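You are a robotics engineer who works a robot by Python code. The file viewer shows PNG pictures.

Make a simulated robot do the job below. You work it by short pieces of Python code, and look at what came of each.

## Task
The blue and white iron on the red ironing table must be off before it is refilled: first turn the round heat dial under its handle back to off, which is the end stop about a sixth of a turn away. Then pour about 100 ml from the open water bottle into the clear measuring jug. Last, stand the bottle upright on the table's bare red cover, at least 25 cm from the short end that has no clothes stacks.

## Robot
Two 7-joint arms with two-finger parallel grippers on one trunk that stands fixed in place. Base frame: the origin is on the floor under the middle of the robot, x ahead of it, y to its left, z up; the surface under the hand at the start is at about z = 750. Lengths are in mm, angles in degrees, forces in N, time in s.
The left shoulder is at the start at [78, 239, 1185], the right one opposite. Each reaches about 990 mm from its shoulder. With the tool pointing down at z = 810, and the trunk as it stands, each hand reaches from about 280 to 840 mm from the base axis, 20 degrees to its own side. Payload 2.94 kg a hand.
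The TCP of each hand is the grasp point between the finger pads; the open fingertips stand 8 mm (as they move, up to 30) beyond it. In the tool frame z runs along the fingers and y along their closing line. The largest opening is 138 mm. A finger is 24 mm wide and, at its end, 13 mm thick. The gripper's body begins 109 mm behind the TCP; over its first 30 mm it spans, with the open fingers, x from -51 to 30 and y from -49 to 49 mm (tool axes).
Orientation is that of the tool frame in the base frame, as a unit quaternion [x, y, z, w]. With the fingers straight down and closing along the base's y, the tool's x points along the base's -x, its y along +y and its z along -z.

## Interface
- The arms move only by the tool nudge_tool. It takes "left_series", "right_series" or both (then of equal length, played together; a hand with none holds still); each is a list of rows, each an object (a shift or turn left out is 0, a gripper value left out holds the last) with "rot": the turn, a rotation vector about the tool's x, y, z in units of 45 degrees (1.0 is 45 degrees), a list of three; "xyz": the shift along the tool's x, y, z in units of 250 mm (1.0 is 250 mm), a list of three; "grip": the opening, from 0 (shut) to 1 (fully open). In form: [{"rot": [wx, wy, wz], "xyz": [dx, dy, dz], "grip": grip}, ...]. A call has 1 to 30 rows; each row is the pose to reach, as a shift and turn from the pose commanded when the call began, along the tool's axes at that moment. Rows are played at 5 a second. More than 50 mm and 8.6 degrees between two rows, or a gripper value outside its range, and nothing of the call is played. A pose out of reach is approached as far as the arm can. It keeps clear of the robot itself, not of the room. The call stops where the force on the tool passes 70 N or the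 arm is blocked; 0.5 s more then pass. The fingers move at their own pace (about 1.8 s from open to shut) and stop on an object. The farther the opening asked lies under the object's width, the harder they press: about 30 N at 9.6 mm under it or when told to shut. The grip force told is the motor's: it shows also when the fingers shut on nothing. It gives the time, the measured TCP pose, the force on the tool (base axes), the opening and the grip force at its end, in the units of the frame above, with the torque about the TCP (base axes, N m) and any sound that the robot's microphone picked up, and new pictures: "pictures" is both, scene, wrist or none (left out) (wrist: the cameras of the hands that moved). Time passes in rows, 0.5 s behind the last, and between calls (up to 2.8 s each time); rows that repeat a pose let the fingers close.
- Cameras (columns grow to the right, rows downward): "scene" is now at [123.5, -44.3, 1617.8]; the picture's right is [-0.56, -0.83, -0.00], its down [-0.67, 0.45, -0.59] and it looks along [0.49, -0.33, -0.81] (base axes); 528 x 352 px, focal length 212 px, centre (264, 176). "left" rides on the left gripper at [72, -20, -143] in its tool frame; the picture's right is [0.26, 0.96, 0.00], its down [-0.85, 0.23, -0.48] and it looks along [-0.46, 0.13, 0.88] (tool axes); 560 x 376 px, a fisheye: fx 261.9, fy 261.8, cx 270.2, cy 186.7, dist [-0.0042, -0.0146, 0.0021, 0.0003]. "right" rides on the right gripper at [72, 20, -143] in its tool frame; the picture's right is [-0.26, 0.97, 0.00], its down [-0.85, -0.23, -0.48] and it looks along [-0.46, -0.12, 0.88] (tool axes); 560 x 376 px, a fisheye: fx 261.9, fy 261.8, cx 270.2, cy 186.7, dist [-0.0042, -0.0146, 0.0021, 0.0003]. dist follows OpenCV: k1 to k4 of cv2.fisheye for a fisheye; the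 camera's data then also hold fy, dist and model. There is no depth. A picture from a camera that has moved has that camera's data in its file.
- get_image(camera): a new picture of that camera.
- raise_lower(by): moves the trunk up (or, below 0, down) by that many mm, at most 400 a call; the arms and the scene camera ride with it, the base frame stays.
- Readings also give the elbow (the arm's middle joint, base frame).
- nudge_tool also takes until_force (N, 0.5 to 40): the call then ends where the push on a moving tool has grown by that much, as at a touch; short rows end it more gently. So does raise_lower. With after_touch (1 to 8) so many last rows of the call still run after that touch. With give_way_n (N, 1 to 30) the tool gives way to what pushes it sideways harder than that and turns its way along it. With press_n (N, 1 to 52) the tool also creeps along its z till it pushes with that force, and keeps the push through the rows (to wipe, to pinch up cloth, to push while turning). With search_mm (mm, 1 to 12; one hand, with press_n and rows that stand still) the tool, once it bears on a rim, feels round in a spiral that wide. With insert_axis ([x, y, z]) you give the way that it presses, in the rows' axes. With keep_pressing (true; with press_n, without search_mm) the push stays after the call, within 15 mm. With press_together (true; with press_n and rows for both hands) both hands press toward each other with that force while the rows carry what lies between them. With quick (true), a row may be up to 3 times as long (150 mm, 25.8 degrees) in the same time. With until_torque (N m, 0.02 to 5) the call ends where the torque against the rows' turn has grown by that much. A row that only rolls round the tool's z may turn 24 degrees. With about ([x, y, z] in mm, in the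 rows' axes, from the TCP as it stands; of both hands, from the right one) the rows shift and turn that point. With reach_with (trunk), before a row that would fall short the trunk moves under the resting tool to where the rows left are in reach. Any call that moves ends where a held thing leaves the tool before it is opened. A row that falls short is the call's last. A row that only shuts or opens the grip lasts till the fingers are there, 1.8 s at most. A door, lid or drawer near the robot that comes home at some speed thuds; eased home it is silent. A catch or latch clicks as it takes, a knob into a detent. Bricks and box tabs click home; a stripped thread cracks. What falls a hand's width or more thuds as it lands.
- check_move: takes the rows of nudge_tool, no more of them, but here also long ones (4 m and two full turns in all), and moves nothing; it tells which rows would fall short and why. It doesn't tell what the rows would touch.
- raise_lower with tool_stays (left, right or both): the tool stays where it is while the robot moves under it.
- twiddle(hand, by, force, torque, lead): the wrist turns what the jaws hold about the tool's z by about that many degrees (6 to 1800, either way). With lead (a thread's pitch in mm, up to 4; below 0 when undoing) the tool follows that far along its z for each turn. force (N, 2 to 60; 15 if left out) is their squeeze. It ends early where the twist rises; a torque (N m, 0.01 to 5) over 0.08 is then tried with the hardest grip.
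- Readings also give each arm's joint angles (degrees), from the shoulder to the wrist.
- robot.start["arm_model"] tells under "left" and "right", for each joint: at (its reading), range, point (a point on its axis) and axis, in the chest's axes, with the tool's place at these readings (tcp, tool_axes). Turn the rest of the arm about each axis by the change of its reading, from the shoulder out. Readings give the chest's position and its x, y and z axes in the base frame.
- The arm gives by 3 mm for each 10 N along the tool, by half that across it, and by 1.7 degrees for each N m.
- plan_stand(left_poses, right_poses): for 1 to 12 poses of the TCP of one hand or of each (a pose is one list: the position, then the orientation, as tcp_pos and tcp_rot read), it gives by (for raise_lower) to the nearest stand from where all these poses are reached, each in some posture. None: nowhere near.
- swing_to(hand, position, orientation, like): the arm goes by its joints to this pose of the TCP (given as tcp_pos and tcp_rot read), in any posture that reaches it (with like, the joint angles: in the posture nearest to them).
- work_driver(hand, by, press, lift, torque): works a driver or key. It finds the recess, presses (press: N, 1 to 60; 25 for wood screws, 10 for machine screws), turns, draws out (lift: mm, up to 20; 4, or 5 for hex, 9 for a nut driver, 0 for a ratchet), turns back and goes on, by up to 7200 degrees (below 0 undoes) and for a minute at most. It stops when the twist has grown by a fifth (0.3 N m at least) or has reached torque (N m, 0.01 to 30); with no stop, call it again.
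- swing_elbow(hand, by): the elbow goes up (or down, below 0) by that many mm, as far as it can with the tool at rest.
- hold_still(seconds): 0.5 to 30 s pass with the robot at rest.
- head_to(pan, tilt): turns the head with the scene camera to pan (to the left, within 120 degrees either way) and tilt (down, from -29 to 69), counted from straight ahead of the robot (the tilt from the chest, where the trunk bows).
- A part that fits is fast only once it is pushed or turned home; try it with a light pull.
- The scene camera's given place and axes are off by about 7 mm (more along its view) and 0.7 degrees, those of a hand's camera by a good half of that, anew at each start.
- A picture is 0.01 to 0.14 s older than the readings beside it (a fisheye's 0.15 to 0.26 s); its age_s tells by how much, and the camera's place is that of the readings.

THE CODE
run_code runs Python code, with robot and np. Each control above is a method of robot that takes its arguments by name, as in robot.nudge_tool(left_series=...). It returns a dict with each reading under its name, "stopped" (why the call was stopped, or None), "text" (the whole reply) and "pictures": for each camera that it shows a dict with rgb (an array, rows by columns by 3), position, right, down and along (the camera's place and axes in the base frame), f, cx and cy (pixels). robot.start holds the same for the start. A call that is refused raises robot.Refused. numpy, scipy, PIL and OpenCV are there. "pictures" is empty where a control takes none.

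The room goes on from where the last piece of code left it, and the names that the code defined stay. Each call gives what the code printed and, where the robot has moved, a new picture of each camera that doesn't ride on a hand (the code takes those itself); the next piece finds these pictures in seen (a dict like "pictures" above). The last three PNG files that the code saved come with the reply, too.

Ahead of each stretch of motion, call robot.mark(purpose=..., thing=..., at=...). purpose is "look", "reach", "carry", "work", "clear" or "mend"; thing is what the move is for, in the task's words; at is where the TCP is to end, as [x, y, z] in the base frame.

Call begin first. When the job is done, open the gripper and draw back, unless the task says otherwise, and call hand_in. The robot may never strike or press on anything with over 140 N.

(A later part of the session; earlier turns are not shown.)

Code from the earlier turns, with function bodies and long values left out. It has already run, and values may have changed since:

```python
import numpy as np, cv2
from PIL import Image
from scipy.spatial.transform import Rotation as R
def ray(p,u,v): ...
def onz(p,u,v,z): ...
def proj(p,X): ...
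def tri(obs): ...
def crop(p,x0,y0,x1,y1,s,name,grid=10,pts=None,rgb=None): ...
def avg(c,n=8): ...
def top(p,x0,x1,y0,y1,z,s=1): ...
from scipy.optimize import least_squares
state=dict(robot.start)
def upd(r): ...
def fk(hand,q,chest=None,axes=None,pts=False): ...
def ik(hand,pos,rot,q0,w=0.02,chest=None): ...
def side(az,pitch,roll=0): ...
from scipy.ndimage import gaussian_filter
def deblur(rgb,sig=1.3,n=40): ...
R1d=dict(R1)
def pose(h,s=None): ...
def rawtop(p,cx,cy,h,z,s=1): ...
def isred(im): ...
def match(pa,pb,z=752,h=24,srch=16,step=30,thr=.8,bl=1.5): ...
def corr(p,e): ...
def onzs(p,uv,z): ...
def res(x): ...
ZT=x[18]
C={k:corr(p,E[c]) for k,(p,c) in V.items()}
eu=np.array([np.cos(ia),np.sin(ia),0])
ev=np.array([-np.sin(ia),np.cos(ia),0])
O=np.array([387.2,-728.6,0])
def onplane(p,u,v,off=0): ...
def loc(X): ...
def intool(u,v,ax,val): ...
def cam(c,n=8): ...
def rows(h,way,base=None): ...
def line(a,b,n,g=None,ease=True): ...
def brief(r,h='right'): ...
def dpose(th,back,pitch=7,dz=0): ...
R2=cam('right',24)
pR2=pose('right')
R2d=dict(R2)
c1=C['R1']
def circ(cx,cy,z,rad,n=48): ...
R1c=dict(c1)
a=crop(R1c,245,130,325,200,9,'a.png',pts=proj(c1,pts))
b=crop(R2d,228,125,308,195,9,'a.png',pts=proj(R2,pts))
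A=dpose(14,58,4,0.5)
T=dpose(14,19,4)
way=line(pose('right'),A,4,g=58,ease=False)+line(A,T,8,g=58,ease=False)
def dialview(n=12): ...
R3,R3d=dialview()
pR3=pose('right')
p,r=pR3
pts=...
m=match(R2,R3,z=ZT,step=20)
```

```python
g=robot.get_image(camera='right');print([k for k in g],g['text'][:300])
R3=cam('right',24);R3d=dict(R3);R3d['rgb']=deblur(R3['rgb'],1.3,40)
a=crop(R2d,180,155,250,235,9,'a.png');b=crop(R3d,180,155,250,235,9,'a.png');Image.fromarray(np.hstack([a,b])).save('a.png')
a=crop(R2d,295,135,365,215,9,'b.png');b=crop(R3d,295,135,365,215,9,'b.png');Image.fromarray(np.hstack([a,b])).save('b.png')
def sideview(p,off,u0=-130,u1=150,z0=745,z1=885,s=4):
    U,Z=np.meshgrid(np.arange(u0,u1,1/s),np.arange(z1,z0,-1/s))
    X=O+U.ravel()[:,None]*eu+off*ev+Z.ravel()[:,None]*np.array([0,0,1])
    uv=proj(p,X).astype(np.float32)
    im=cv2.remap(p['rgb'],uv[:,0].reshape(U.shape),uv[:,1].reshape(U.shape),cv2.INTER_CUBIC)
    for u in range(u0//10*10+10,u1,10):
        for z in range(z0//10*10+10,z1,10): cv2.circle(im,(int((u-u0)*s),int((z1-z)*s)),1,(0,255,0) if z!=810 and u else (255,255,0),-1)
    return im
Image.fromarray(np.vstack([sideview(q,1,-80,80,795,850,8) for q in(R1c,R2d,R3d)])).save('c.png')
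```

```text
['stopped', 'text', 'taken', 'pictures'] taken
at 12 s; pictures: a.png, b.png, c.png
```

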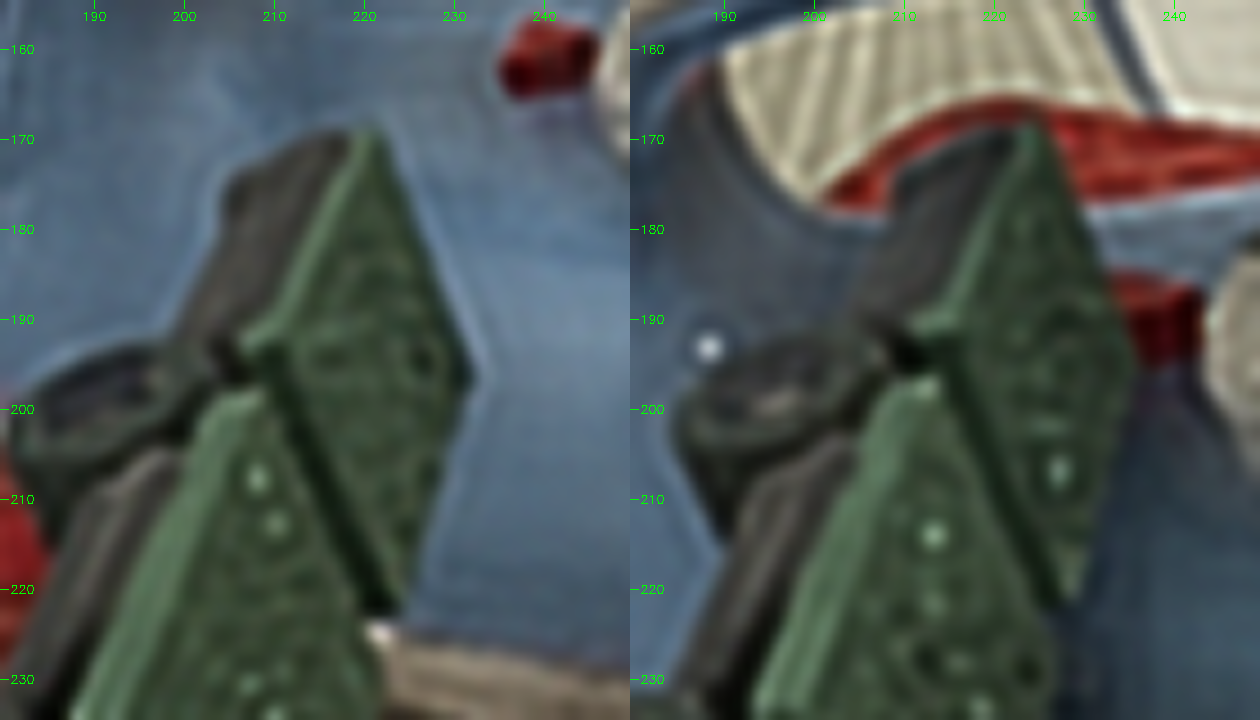

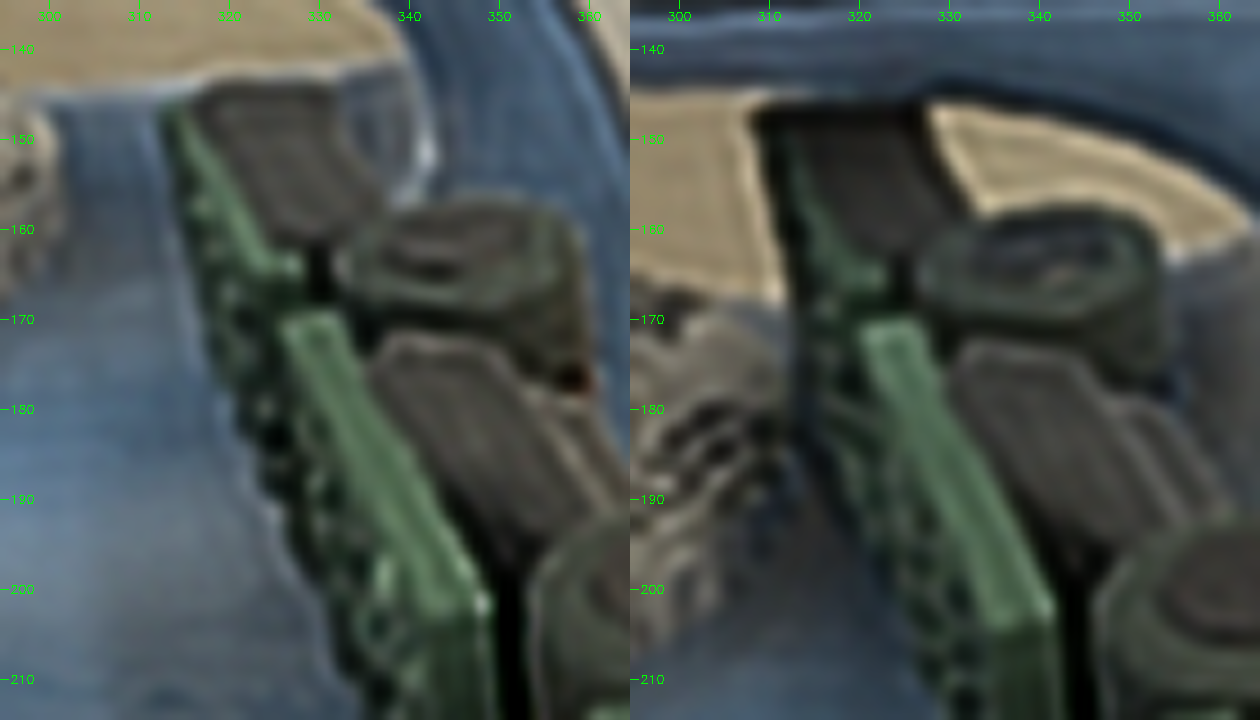

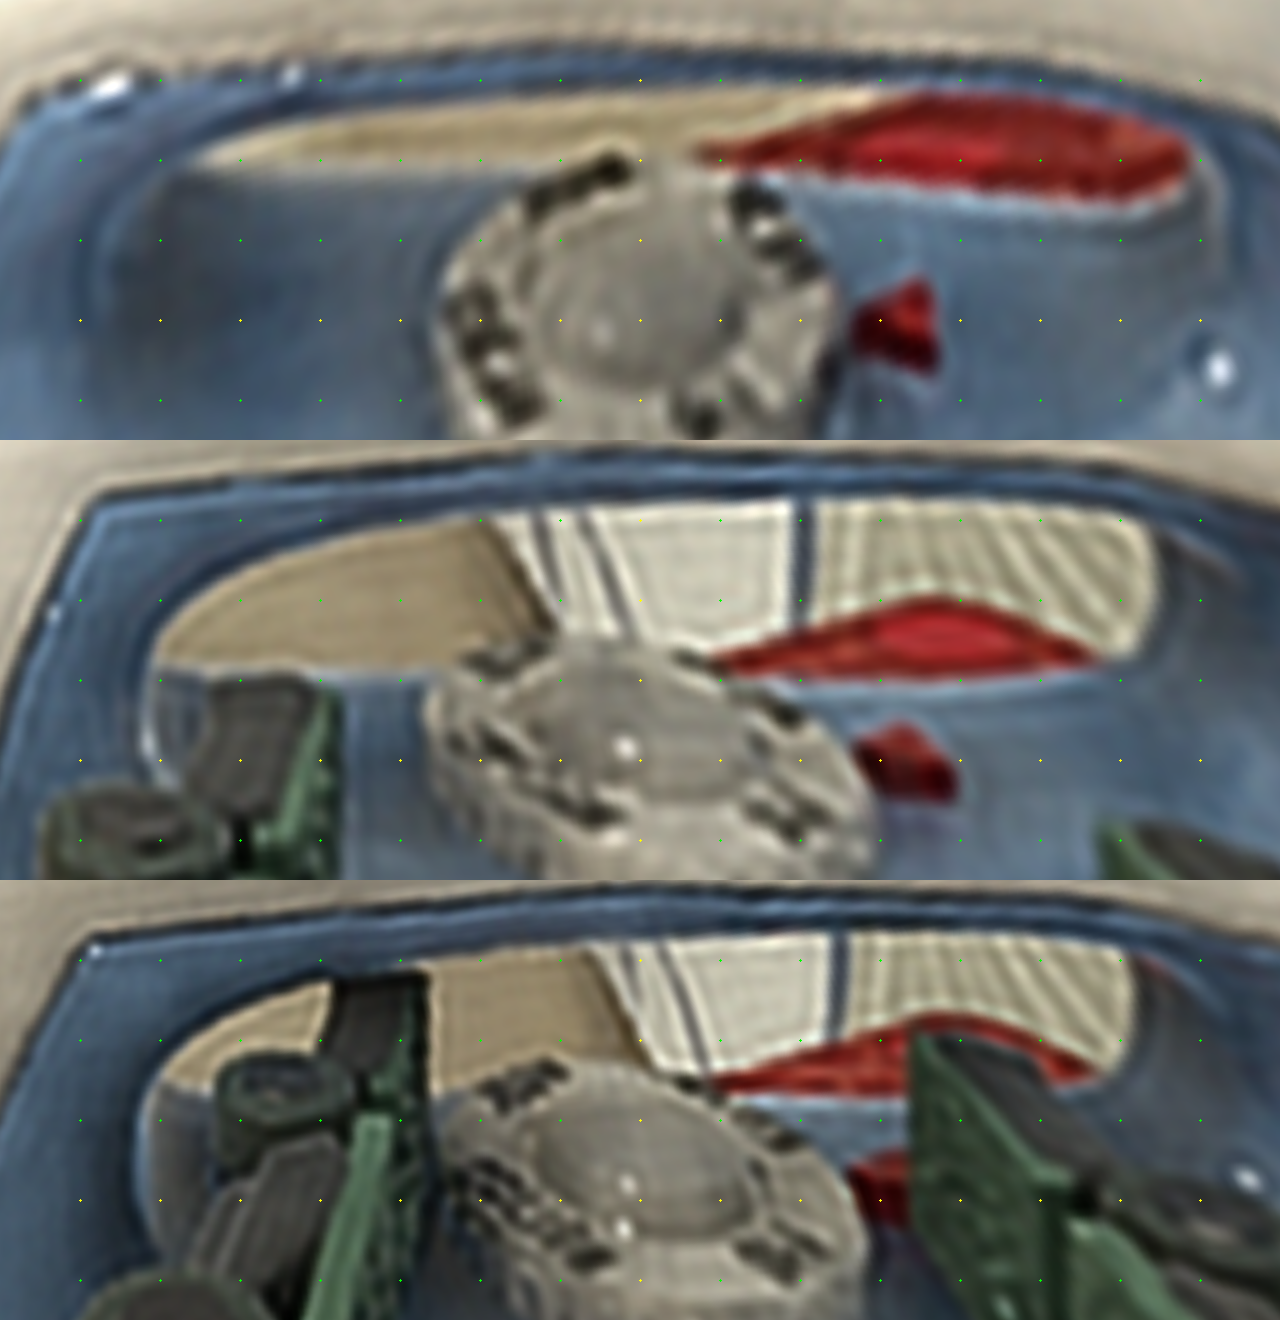

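```python
p3,r3=pR3
yh=r3[:,1]*[1,1,0];yh/=np.linalg.norm(yh);zh=r3[:,2]*[1,1,0];zh/=np.linalg.norm(zh)
Cd=p3+1.3*yh+24.2*zh     # dial axis at TCP height
def arcp(phi,rad,C=None,dz=0):   # rear pad's tip edge on the rim, phi from the pad's normal toward the hand
    a=np.radians(phi);C=Cd if C is None else C
    return (C+rad*(np.cos(a)*yh-np.sin(a)*zh)-29*yh-28*zh+[0,0,dz],r3)
way=[(p3-2.5*yh-.4*zh,r3),(p3-4.8*yh-.8*zh,r3),(p3-5*yh-2.3*zh,r3)]+[arcp(f,22.6-f*.02) for f in range(0,31,5)]
robot.mark(purpose='work',thing='heat dial of the iron',at=way[-1][0].round().tolist())
r=upd(robot.nudge_tool(right_series=rows('right',way))); brief(r); print(way[-1][0])
R4,R4d=dialview()
```

```text
{'stopped': None, 'clock': 14.5, 'right_tcp_pos': [401.7, -691.0, 823.4], 'right_ft_force': [-0.8, -0.7, -0.2], 'right_ft_torque': [-0.02, 0.03, -0.06], 'right_width': 57.9, 'right_grip_force': 0.0, 'right_joint angles': [81.6, 65.8, -129.6, 88.5, -130.7, 105.0, 158.0]}
  > right joints allow a turn about the tool's z of: [20.0, -330.0]
[ 402.32496386 -692.39185071  823.1       ]
at 14 s; pictures: scene, a.png, b.png
```

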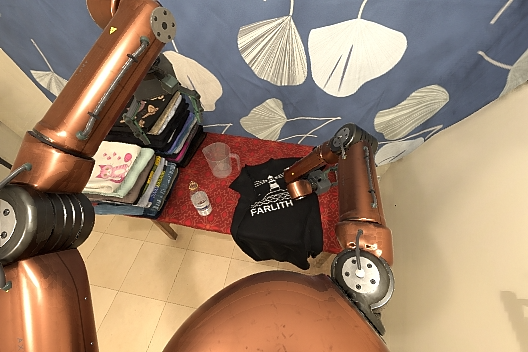

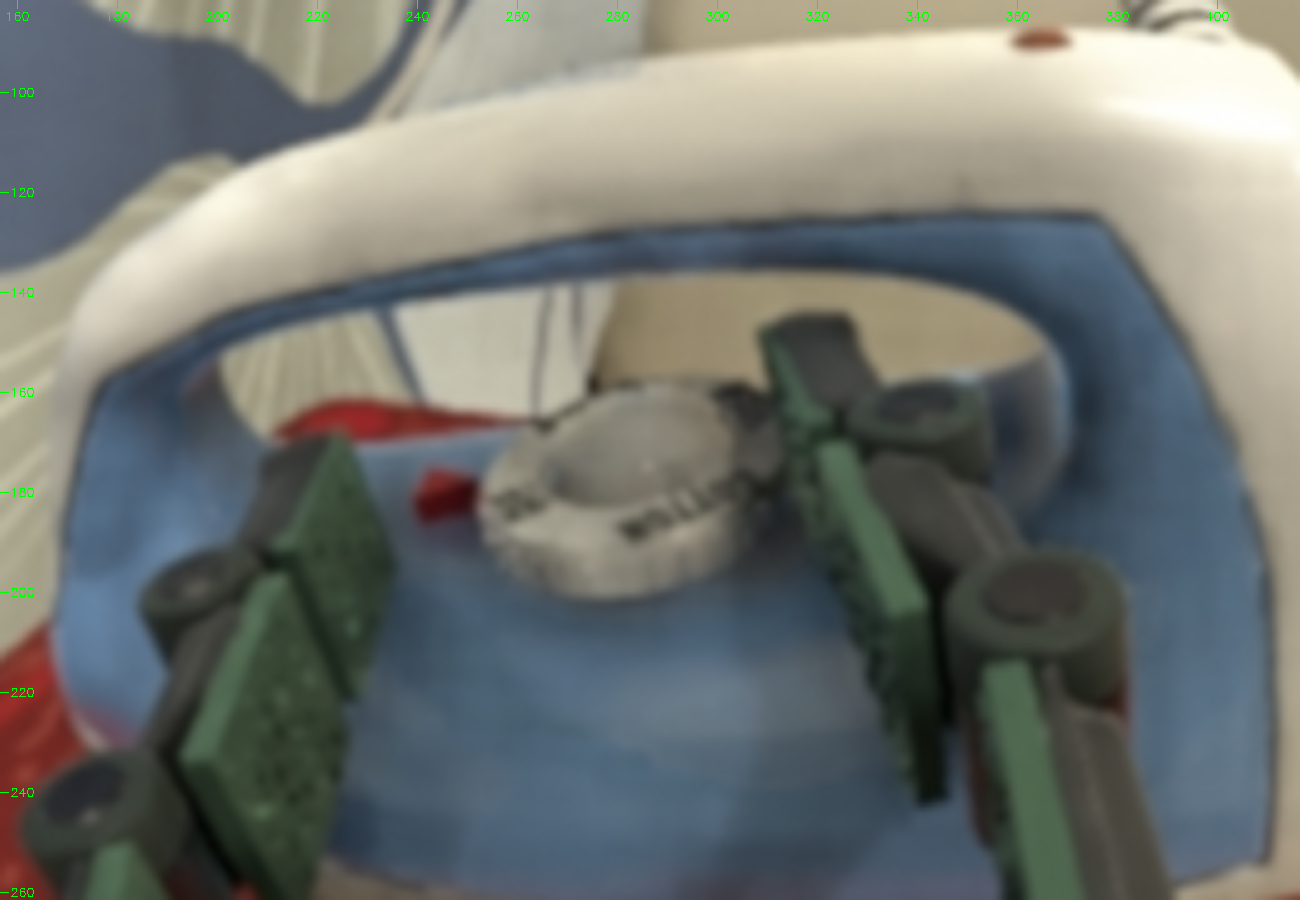

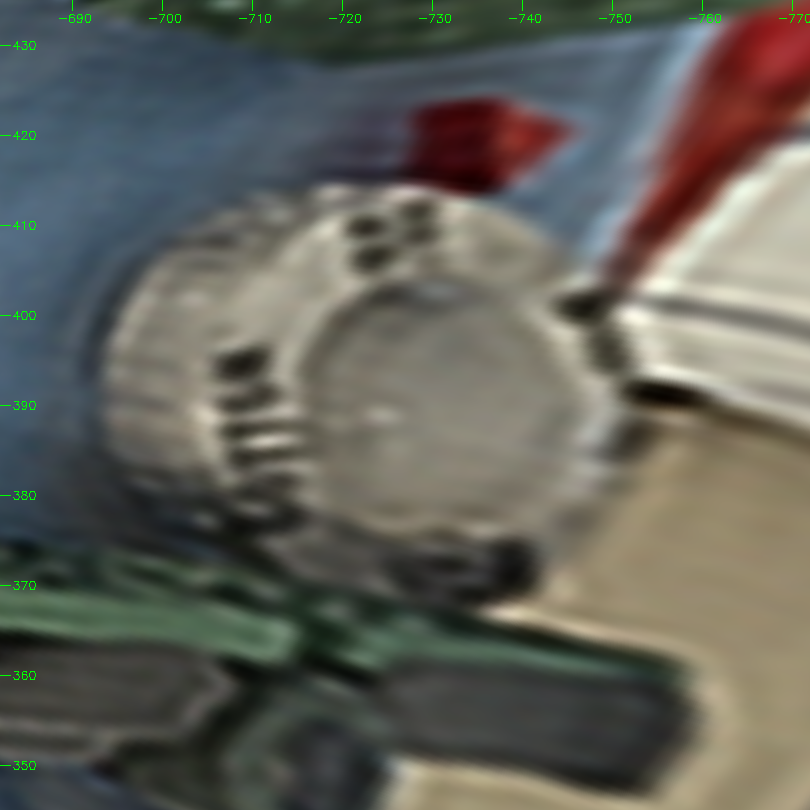

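```python
Cd2=Cd+[2.5,0.3,0]
p,_=pose('right');t=p+29*yh+28*zh-Cd2;print('rad',np.hypot(t@yh,t@zh),'phi',np.degrees(np.arctan2(-t@zh,t@yh)))
way=[arcp(34,23.2,Cd2),arcp(36,22.4,Cd2)]+[arcp(f,22.3-(f-36)*.045,Cd2) for f in range(41,82,5)]
robot.mark(purpose='work',thing='heat dial of the iron',at=way[-1][0].round().tolist())
r=upd(robot.nudge_tool(right_series=rows('right',way))); brief(r); print(way[-1][0])
R5,R5d=dialview()
```

```text
rad 25.136038233702156 phi 27.41445101974996
{'stopped': None, 'clock': 17.1, 'right_tcp_pos': [423.1, -687.0, 824.0], 'right_ft_force': [-0.9, 2.6, 0.0], 'right_ft_torque': [0.03, 0.05, -0.1], 'right_width': 58.0, 'right_grip_force': 1.4, 'right_joint angles': [81.6, 63.9, -128.4, 85.2, -130.1, 104.8, 155.6]}
  > right joints allow a turn about the tool's z of: [20.0, -330.0]
[ 421.95528322 -685.75135506  823.1       ]
at 17 s; pictures: scene, a.png, b.png
```

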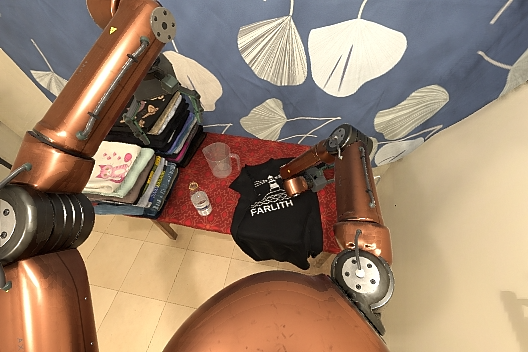

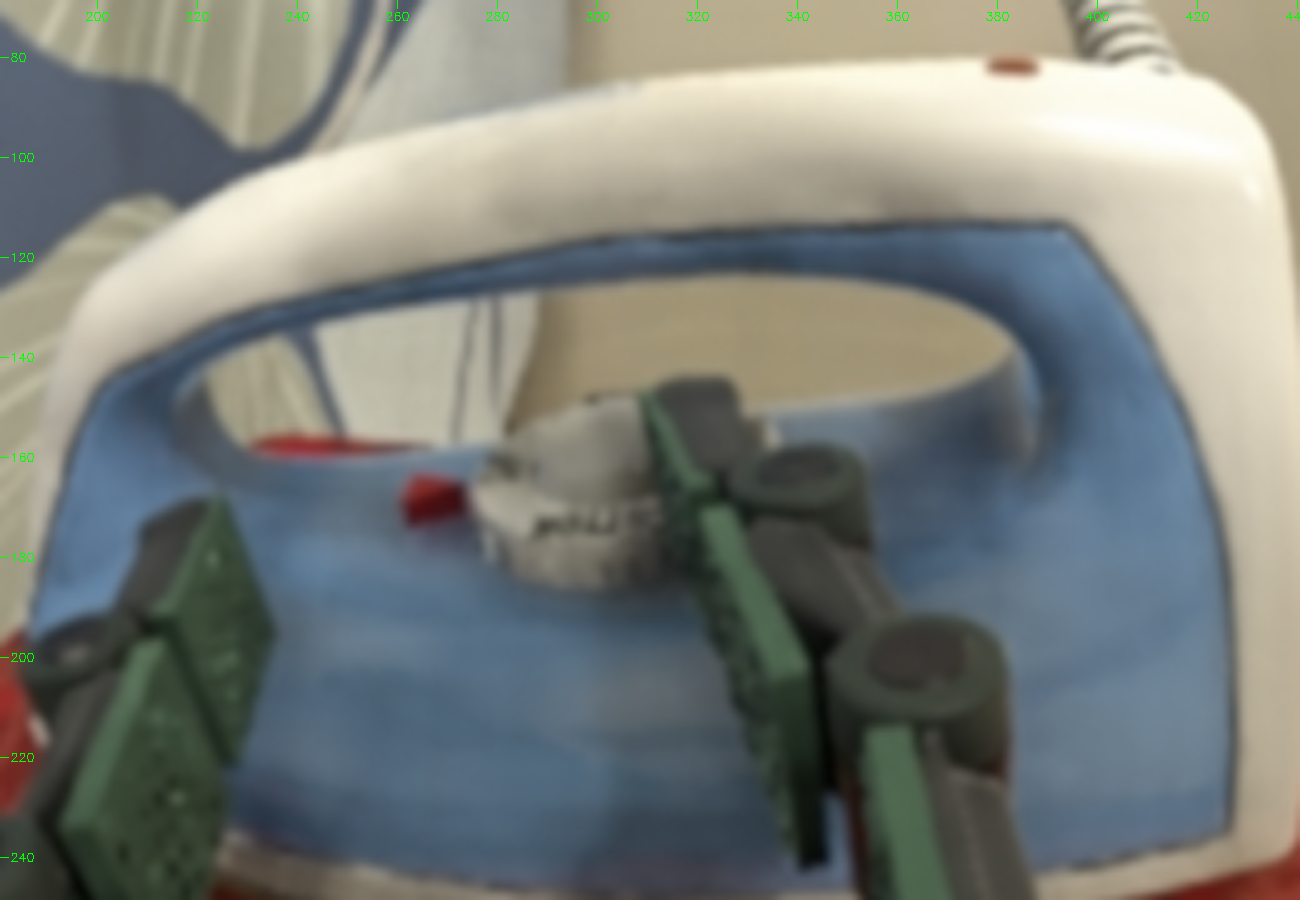

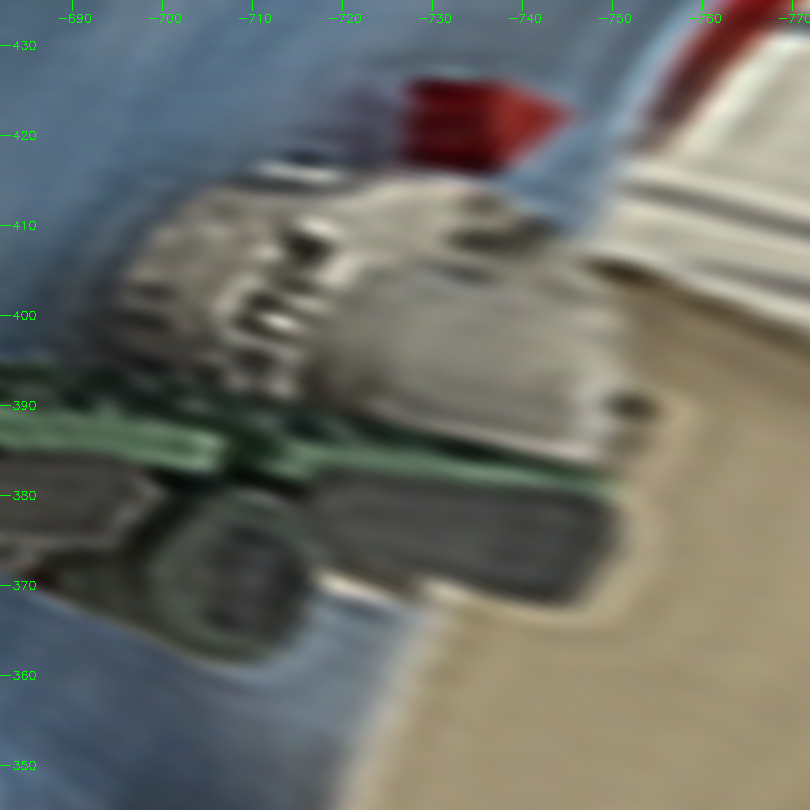

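```python
R5=cam('right',24);R5d=dict(R5);R5d['rgb']=deblur(R5['rgb'],1.3,50)
p,rr=pose('right')
way=[(p-k*1.75*yh+k*.3*zh,rr) for k in range(1,5)];way+=[way[-1]]*2
robot.mark(purpose='work',thing='heat dial of the iron',at=way[-1][0].round().tolist())
r=upd(robot.nudge_tool(right_series=rows('right',way))); brief(r); print(way[-1][0])
R6,R6d=dialview(24)
Image.fromarray(np.hstack([top(q,355,435,-765,-690,813.5,8) for q in(R5d,R6d)])).save('b.png')
```

```text
{'stopped': None, 'clock': 18.3, 'right_tcp_pos': [429.8, -688.4, 822.4], 'right_ft_force': [-0.6, -0.1, 0.4], 'right_ft_torque': [-0.02, -0.02, -0.02], 'right_width': 57.7, 'right_grip_force': 0.2, 'right_joint angles': [81.5, 63.4, -128.1, 83.7, -130.1, 104.2, 154.6]}
  > right joints allow a turn about the tool's z of: [20.0, -330.0]
[ 429.81411768 -689.31541824  824.        ]
at 18 s; pictures: scene, a.png, b.png
```

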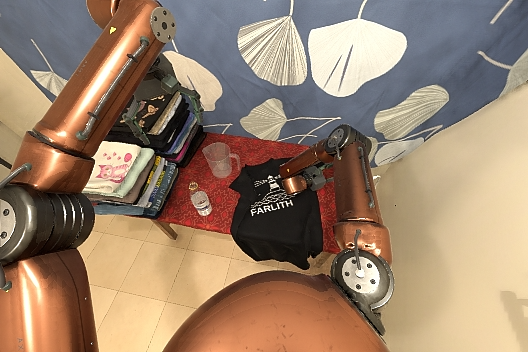

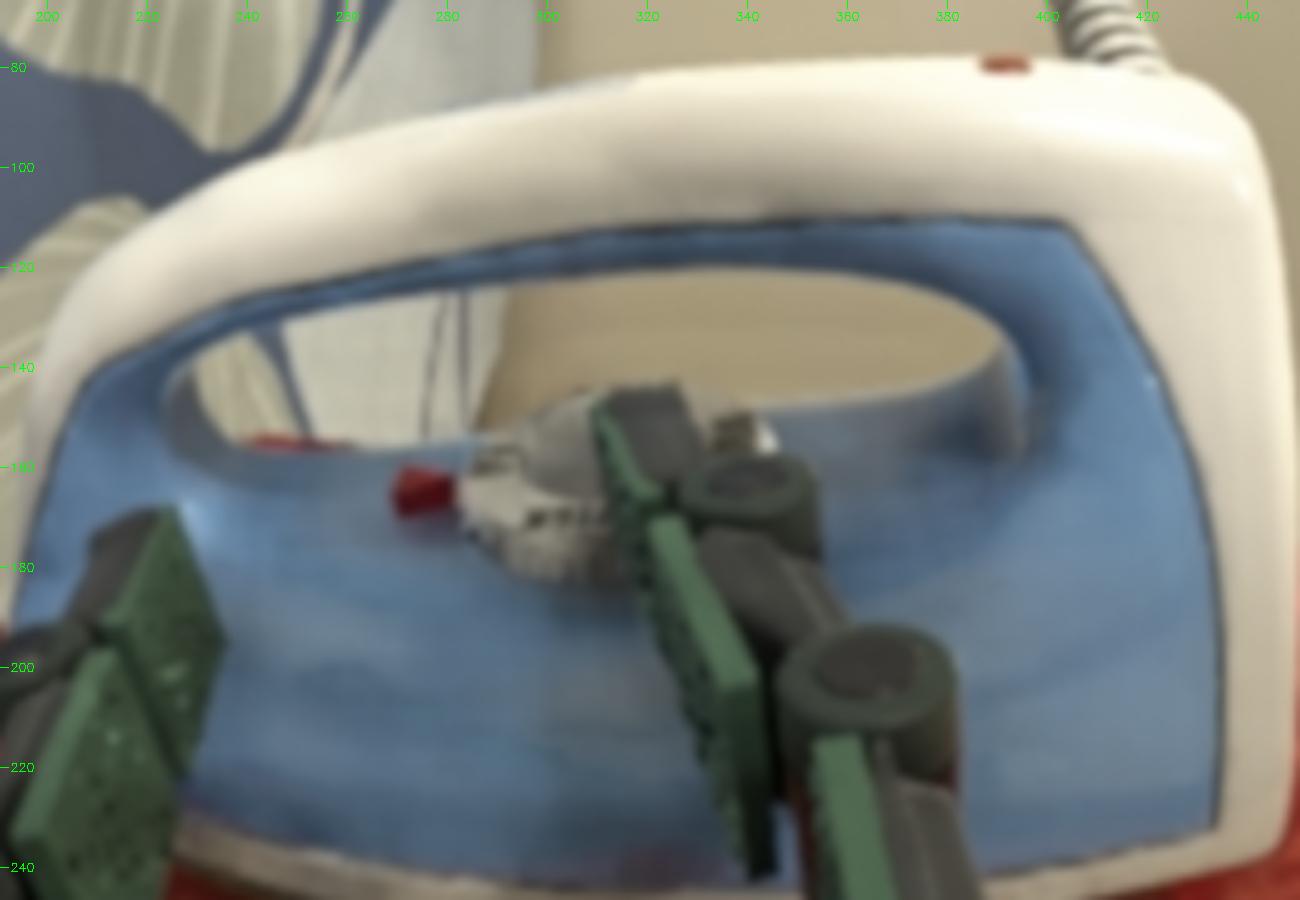

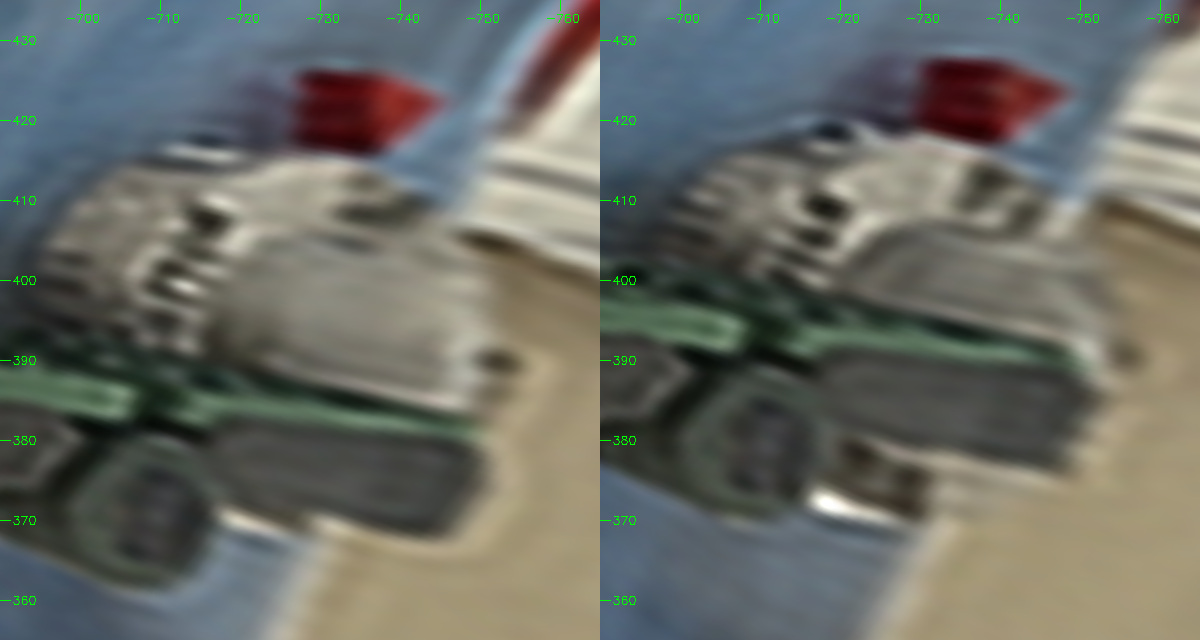

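```python
DC=np.array([Cd[0]+6,Cd[1]-2,821.5]);print(DC)
p,rr=pose('right')
B=(p-5*zh,rr);A=dpose(21,55,4);T=dpose(21,29,4)
way=[B]+line(B,A,4,ease=False)+line(A,T,4,ease=False)
robot.mark(purpose='reach',thing='heat dial of the iron',at=T[0].round().tolist())
r=upd(robot.nudge_tool(right_series=rows('right',way))); brief(r); print(T[0])
R7,R7d=dialview(24)
```

```text
[ 392.20718628 -731.27198072  821.5       ]
{'stopped': None, 'clock': 20.7, 'right_tcp_pos': [392.8, -701.9, 823.5], 'right_ft_force': [0.1, 0.2, -0.5], 'right_ft_torque': [0.0, -0.02, -0.09], 'right_width': 57.7, 'right_grip_force': 0.0, 'right_joint angles': [81.3, 68.9, -131.1, 94.9, -138.3, 104.1, 160.1]}
  > right joints allow a turn about the tool's z of: [20.0, -340.0]
[ 393.46906713 -702.3701576   823.52293774]
at 21 s; pictures: scene, a.png, b.png
```

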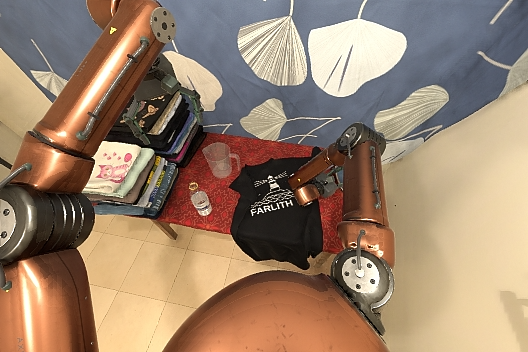

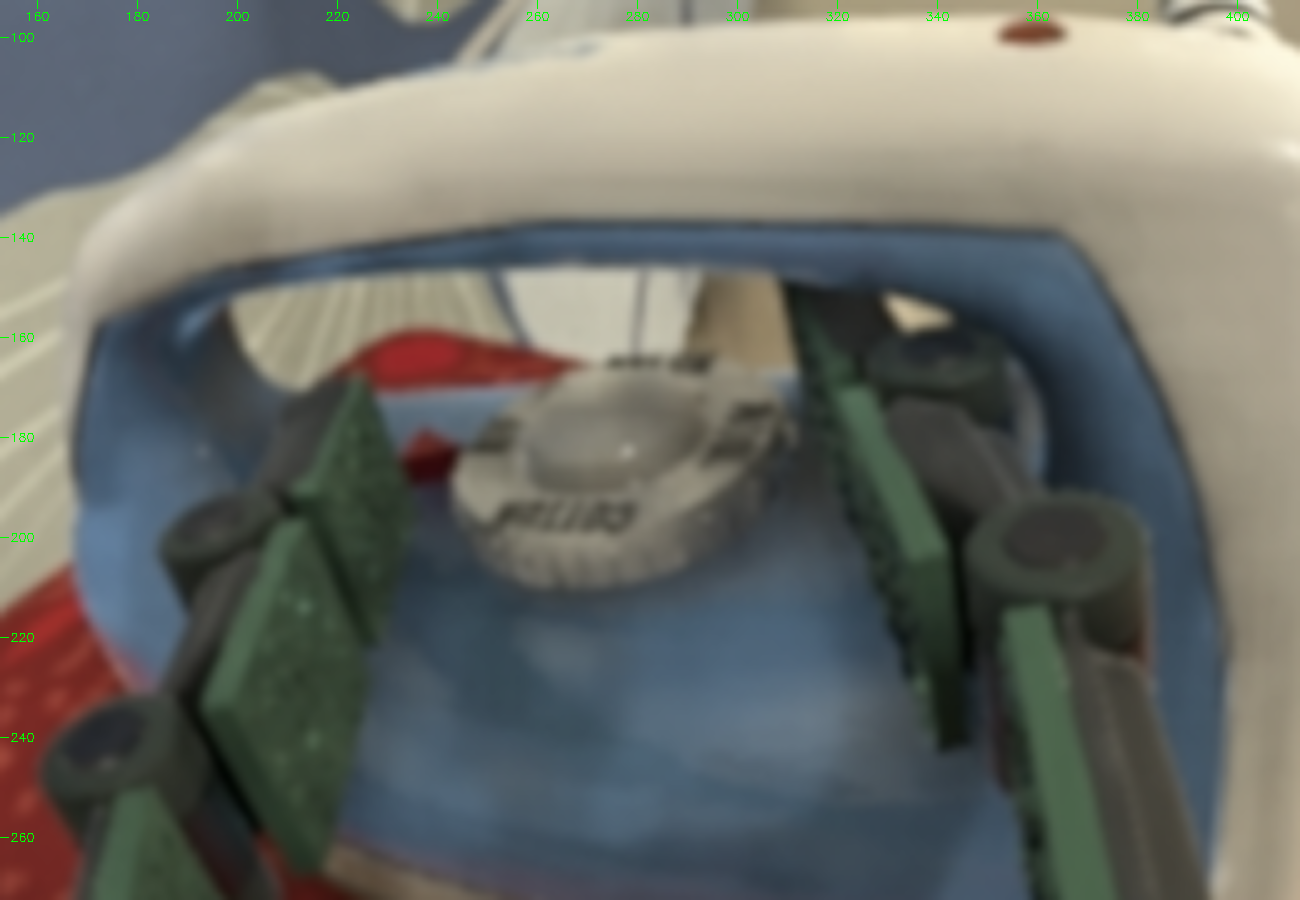

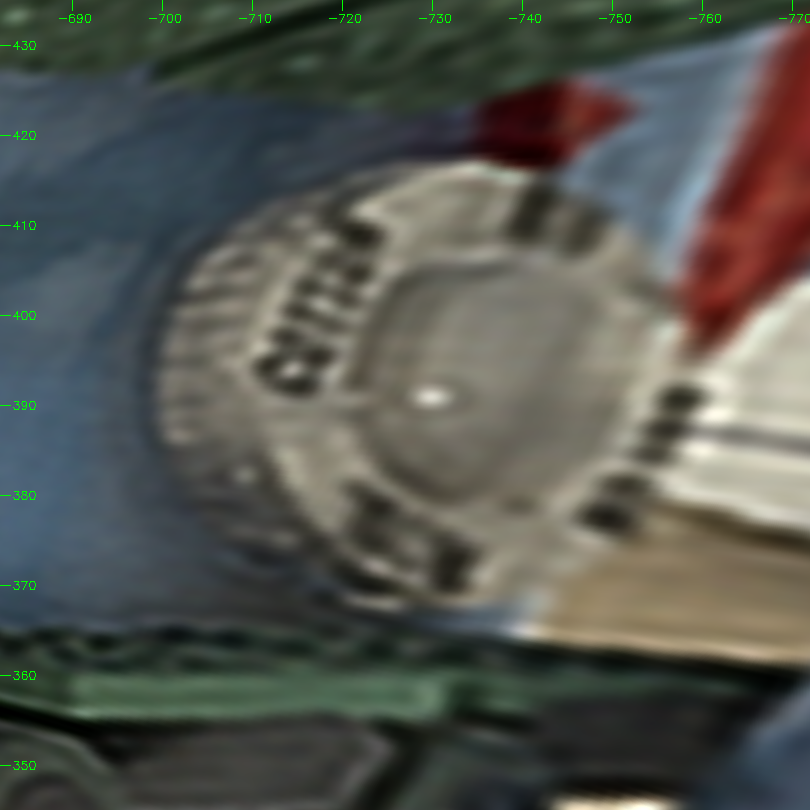

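```python
p,rr=pose('right');Cc=np.array([391.8,-735,p[2]])
p1=p+[-.6,0,0]
way=[(p1,rr,45)]*3
for a in(-2,-4,-6,-8):
    Rz=R.from_euler('z',a,degrees=True).as_matrix();way.append((Cc+Rz@(p1-Cc),Rz@rr,45))
way+=[way[-1]]
robot.mark(purpose='work',thing='heat dial of the iron',at=way[-1][0].round().tolist())
r=upd(robot.nudge_tool(right_series=rows('right',way))); brief(r); print(way[-1][0])
R8,R8d=dialview(24)
Image.fromarray(np.hstack([top(q,355,435,-770,-695,813.5,8) for q in(R7d,R8d)])).save('b.png')
```

```text
{'stopped': None, 'clock': 23.0, 'right_tcp_pos': [398.8, -702.8, 824.3], 'right_ft_force': [-1.5, 0.9, 1.9], 'right_ft_torque': [-0.03, 0.07, 0.03], 'right_width': 45.9, 'right_grip_force': 4.8, 'right_joint angles': [79.9, 67.3, -127.5, 87.2, -131.8, 104.8, 156.0]}
  > right joints allow a turn about the tool's z of: [20.0, -330.0]
[ 396.80273687 -702.27779617  823.5       ]
at 23 s; pictures: scene, a.png, b.png
```

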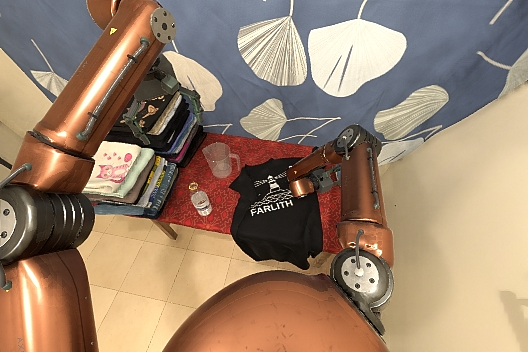

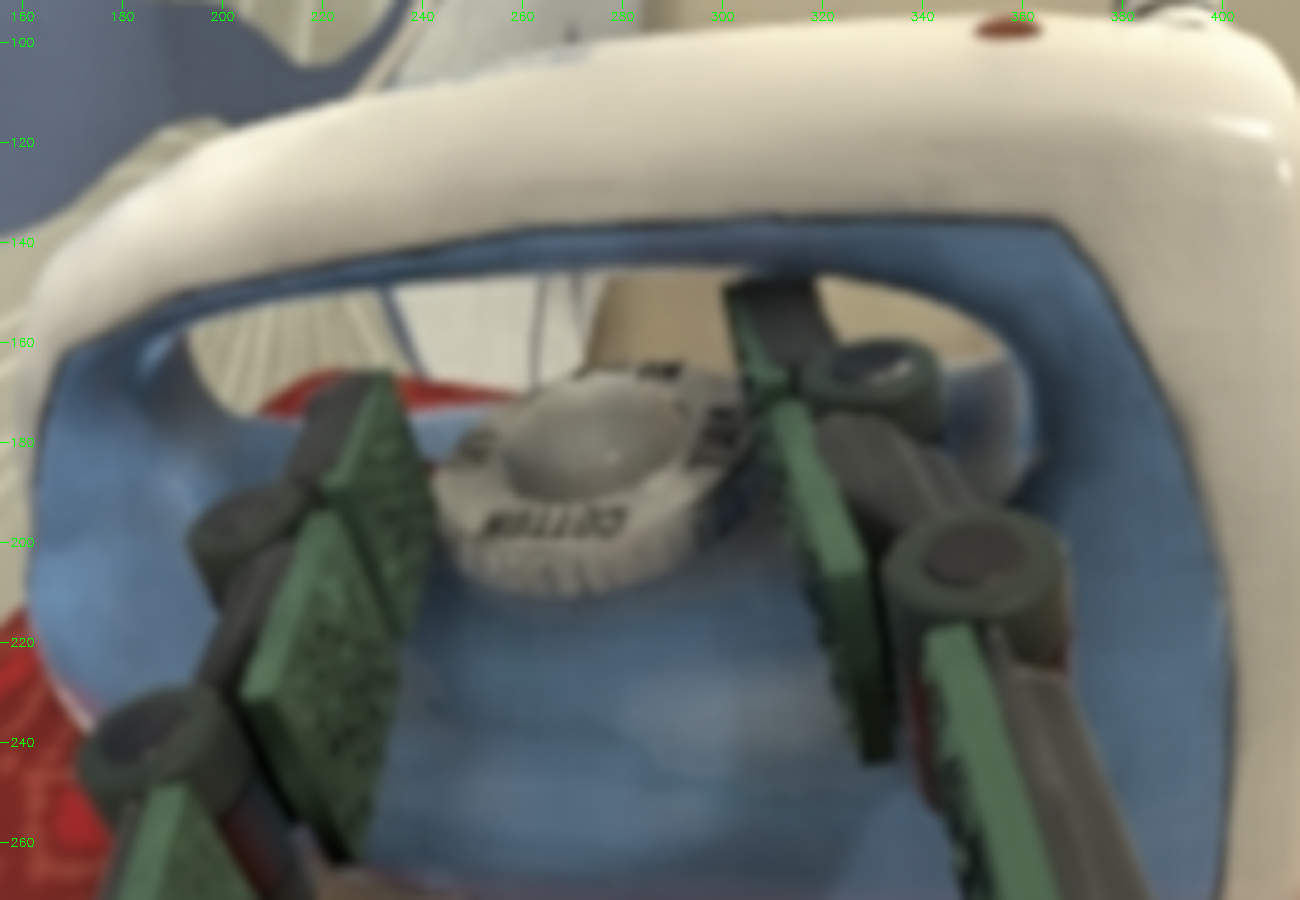

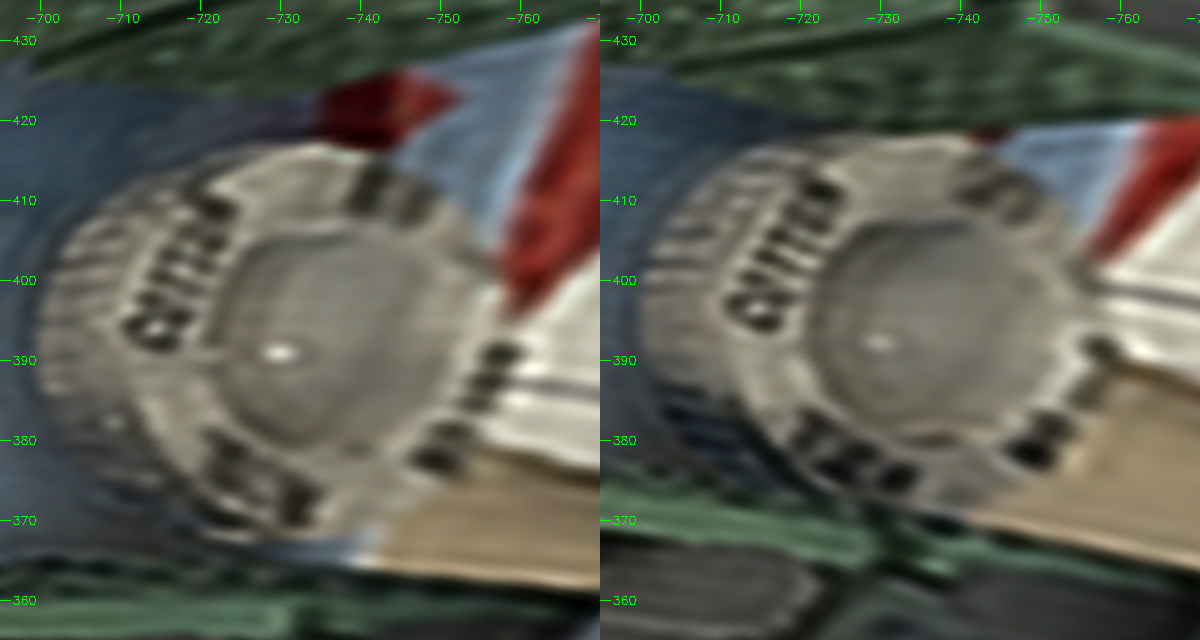

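```python
def ring(p,cx,cy,ang,z=813.6):
    a=np.radians(np.arange(0,360,1.5)+ang)[None];rr=np.arange(15.5,21.6,.75)[:,None]
    X=np.stack([(cx+rr*np.cos(a)).ravel(),(cy+rr*np.sin(a)).ravel(),np.full(rr.size*a.size,z)],1)
    uv=proj(p,X).astype(np.float32).reshape(rr.size,a.size,2)
    from scipy.ndimage import map_coordinates
    g=np.log(map_coordinates(p['rgb'].mean(2),[uv[...,1],uv[...,0]],order=1)+20)
    g=gaussian_filter(g,(1.2,2.5),mode=['nearest','wrap'])-gaussian_filter(g,(5,18),mode=['nearest','wrap'])
    return (g-g.mean())/g.std()
from scipy.optimize import minimize
def dialfit(ref,p,x0):
    s=minimize(lambda x:-(ref*ring(p,*x)).mean(),x0,method='Nelder-Mead',options=dict(initial_simplex=np.array(x0)+np.vstack([np.zeros(3),np.diag([1,1,3])]),xatol=.05));return s.x.round(1),round(-s.fun,2)
ref=ring(R3d,387,-729.5,0)
print('7',dialfit(ref,R7d,[392,-735.5,-60]),'8',dialfit(ref,R8d,[393.5,-735.5,-62]))
ref7=ring(R7d,392,-735.5,0);print('7->8',dialfit(ref7,R8d,[393.5,-735.5,-2]))
# iron pose from fixed features
F={'lamp':dict(R1=(340.5,101.2),R2=(337.5,86.3),R3=(364.2,93.6),R7=(358.7,99),R8=(357.1,97.3)),
 'rearcorner':dict(R1=(353,123.5),R2=(345,115.7),R3=(376.5,132.3),R7=(364.5,138.7),R8=(366.5,135.3)),
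 'frontcorner':dict(R1=(210.5,166.5),R2=(181,142.5),R3=(164,166.3),R7=(171.7,158),R8=(168,162.7))}
CC=dict(R1=c1,R2=R2,R3=R3,R7=R7,R8=R8)
X0=np.array([tri([(CC[k],*f[k]) for k in('R1','R2')])[0] for f in F.values()]);print([loc(x) for x in X0])
for k in('R3','R7','R8'):
    def f(x):
        X=(X0-O)@R.from_euler('z',x[2],degrees=True).as_matrix().T+O+[x[0],x[1],0]
        return (proj(CC[k],X)-np.array([g[k] for g in F.values()])).ravel()
    s=least_squares(f,[0,0,0]);print(k,s.x.round(1),s.fun.round(1))
```

```text
7 (array([ 393.4, -734.3,  -60.6]), np.float64(0.82)) 8 (array([ 395.2, -734.6,  -64. ]), np.float64(0.74))
7->8 (array([ 393.6, -735.9,   -3.8]), np.float64(0.85))
[array([-6.580e+01,  2.000e-01,  8.669e+02]), array([-69.8,  19.5, 850.9]), array([ 73.5,  19.8, 847.3])]
R3 [-0.3 -3.3 -2.3] [-0.1 -0.2  0.7  0.  -1.4 -1.5]
R7 [ 5.  -8.6 -2.7] [-0.9  0.1  1.   0.2 -0.4 -0.9]
R8 [ 6.6 -8.7 -6.3] [-0.1 -0.1  0.7  0.1 -1.6 -1.8]
at 23 s; pictures: none, as the robot has not moved
```

```python
s0,l0,r0=C['S0'],C['L0'],C['R0']
print('jug base',tri([(s0,221.5,170),(l0,196.5,136.3),(r0,356,234)]))
print('spout',tri([(s0,201.7,150),(l0,198.5,185),(r0,387.5,277.5)]))
print('handle root',tri([(s0,229.5,154.7),(l0,165,133),(r0,352,259)]),'handle knee',tri([(s0,238,156),(l0,156,119),(r0,342,253)]))
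print('stack corners',onz(l0,342,144,ZT),onz(l0,254,192,ZT),onz(l0,243,191,ZT),onz(l0,170,220,ZT),tri([(s0,141,147),(l0,287,258)]),tri([(s0,113,193),(l0,360,217)]))
J=np.array([792,-240.]);Bt=np.array([636.4,-72.9])
pts=np.vstack([circ(*J,753,45),circ(*J,893,55),circ(*Bt,947,16,20),circ(*Bt,760,31,24),circ(*Bt,870,32,24)])
crop(s0,175,130,255,225,11,'a.png',pts=proj(s0,pts));crop(l0,145,70,310,200,7,'b.png',pts=proj(l0,pts));crop(r0,320,205,410,300,10,'c.png',pts=proj(r0,pts))
```

```text
jug base (array([ 790.06219887, -241.40641166,  750.67913362]), [1.6, 0.2, 1.7])
spout (array([ 842.20134452, -189.85128323,  894.61570108]), [4.4, 1.8, 2.8])
handle root (array([ 748.32717325, -283.67927967,  882.99353137]), [0.5, 0.5, 0.3]) handle knee (array([ 720.3239481 , -308.93685944,  882.88800985]), [3.3, 2.0, 2.0])
stack corners [711.7397608  127.66639361 750.55991872] [911.07075523 -58.56281321 750.55991872] [916.05126753 -88.91798823 750.55991872] [1080.55550233 -291.79326559  750.55991872] (array([933.76968332,  31.62929007, 960.98972541]), [2.6, 2.6]) (array([851.57032169, 210.06521527, 860.50879481]), [2.0, 2.0])
at 23 s; pictures: a.png, b.png, c.png
```

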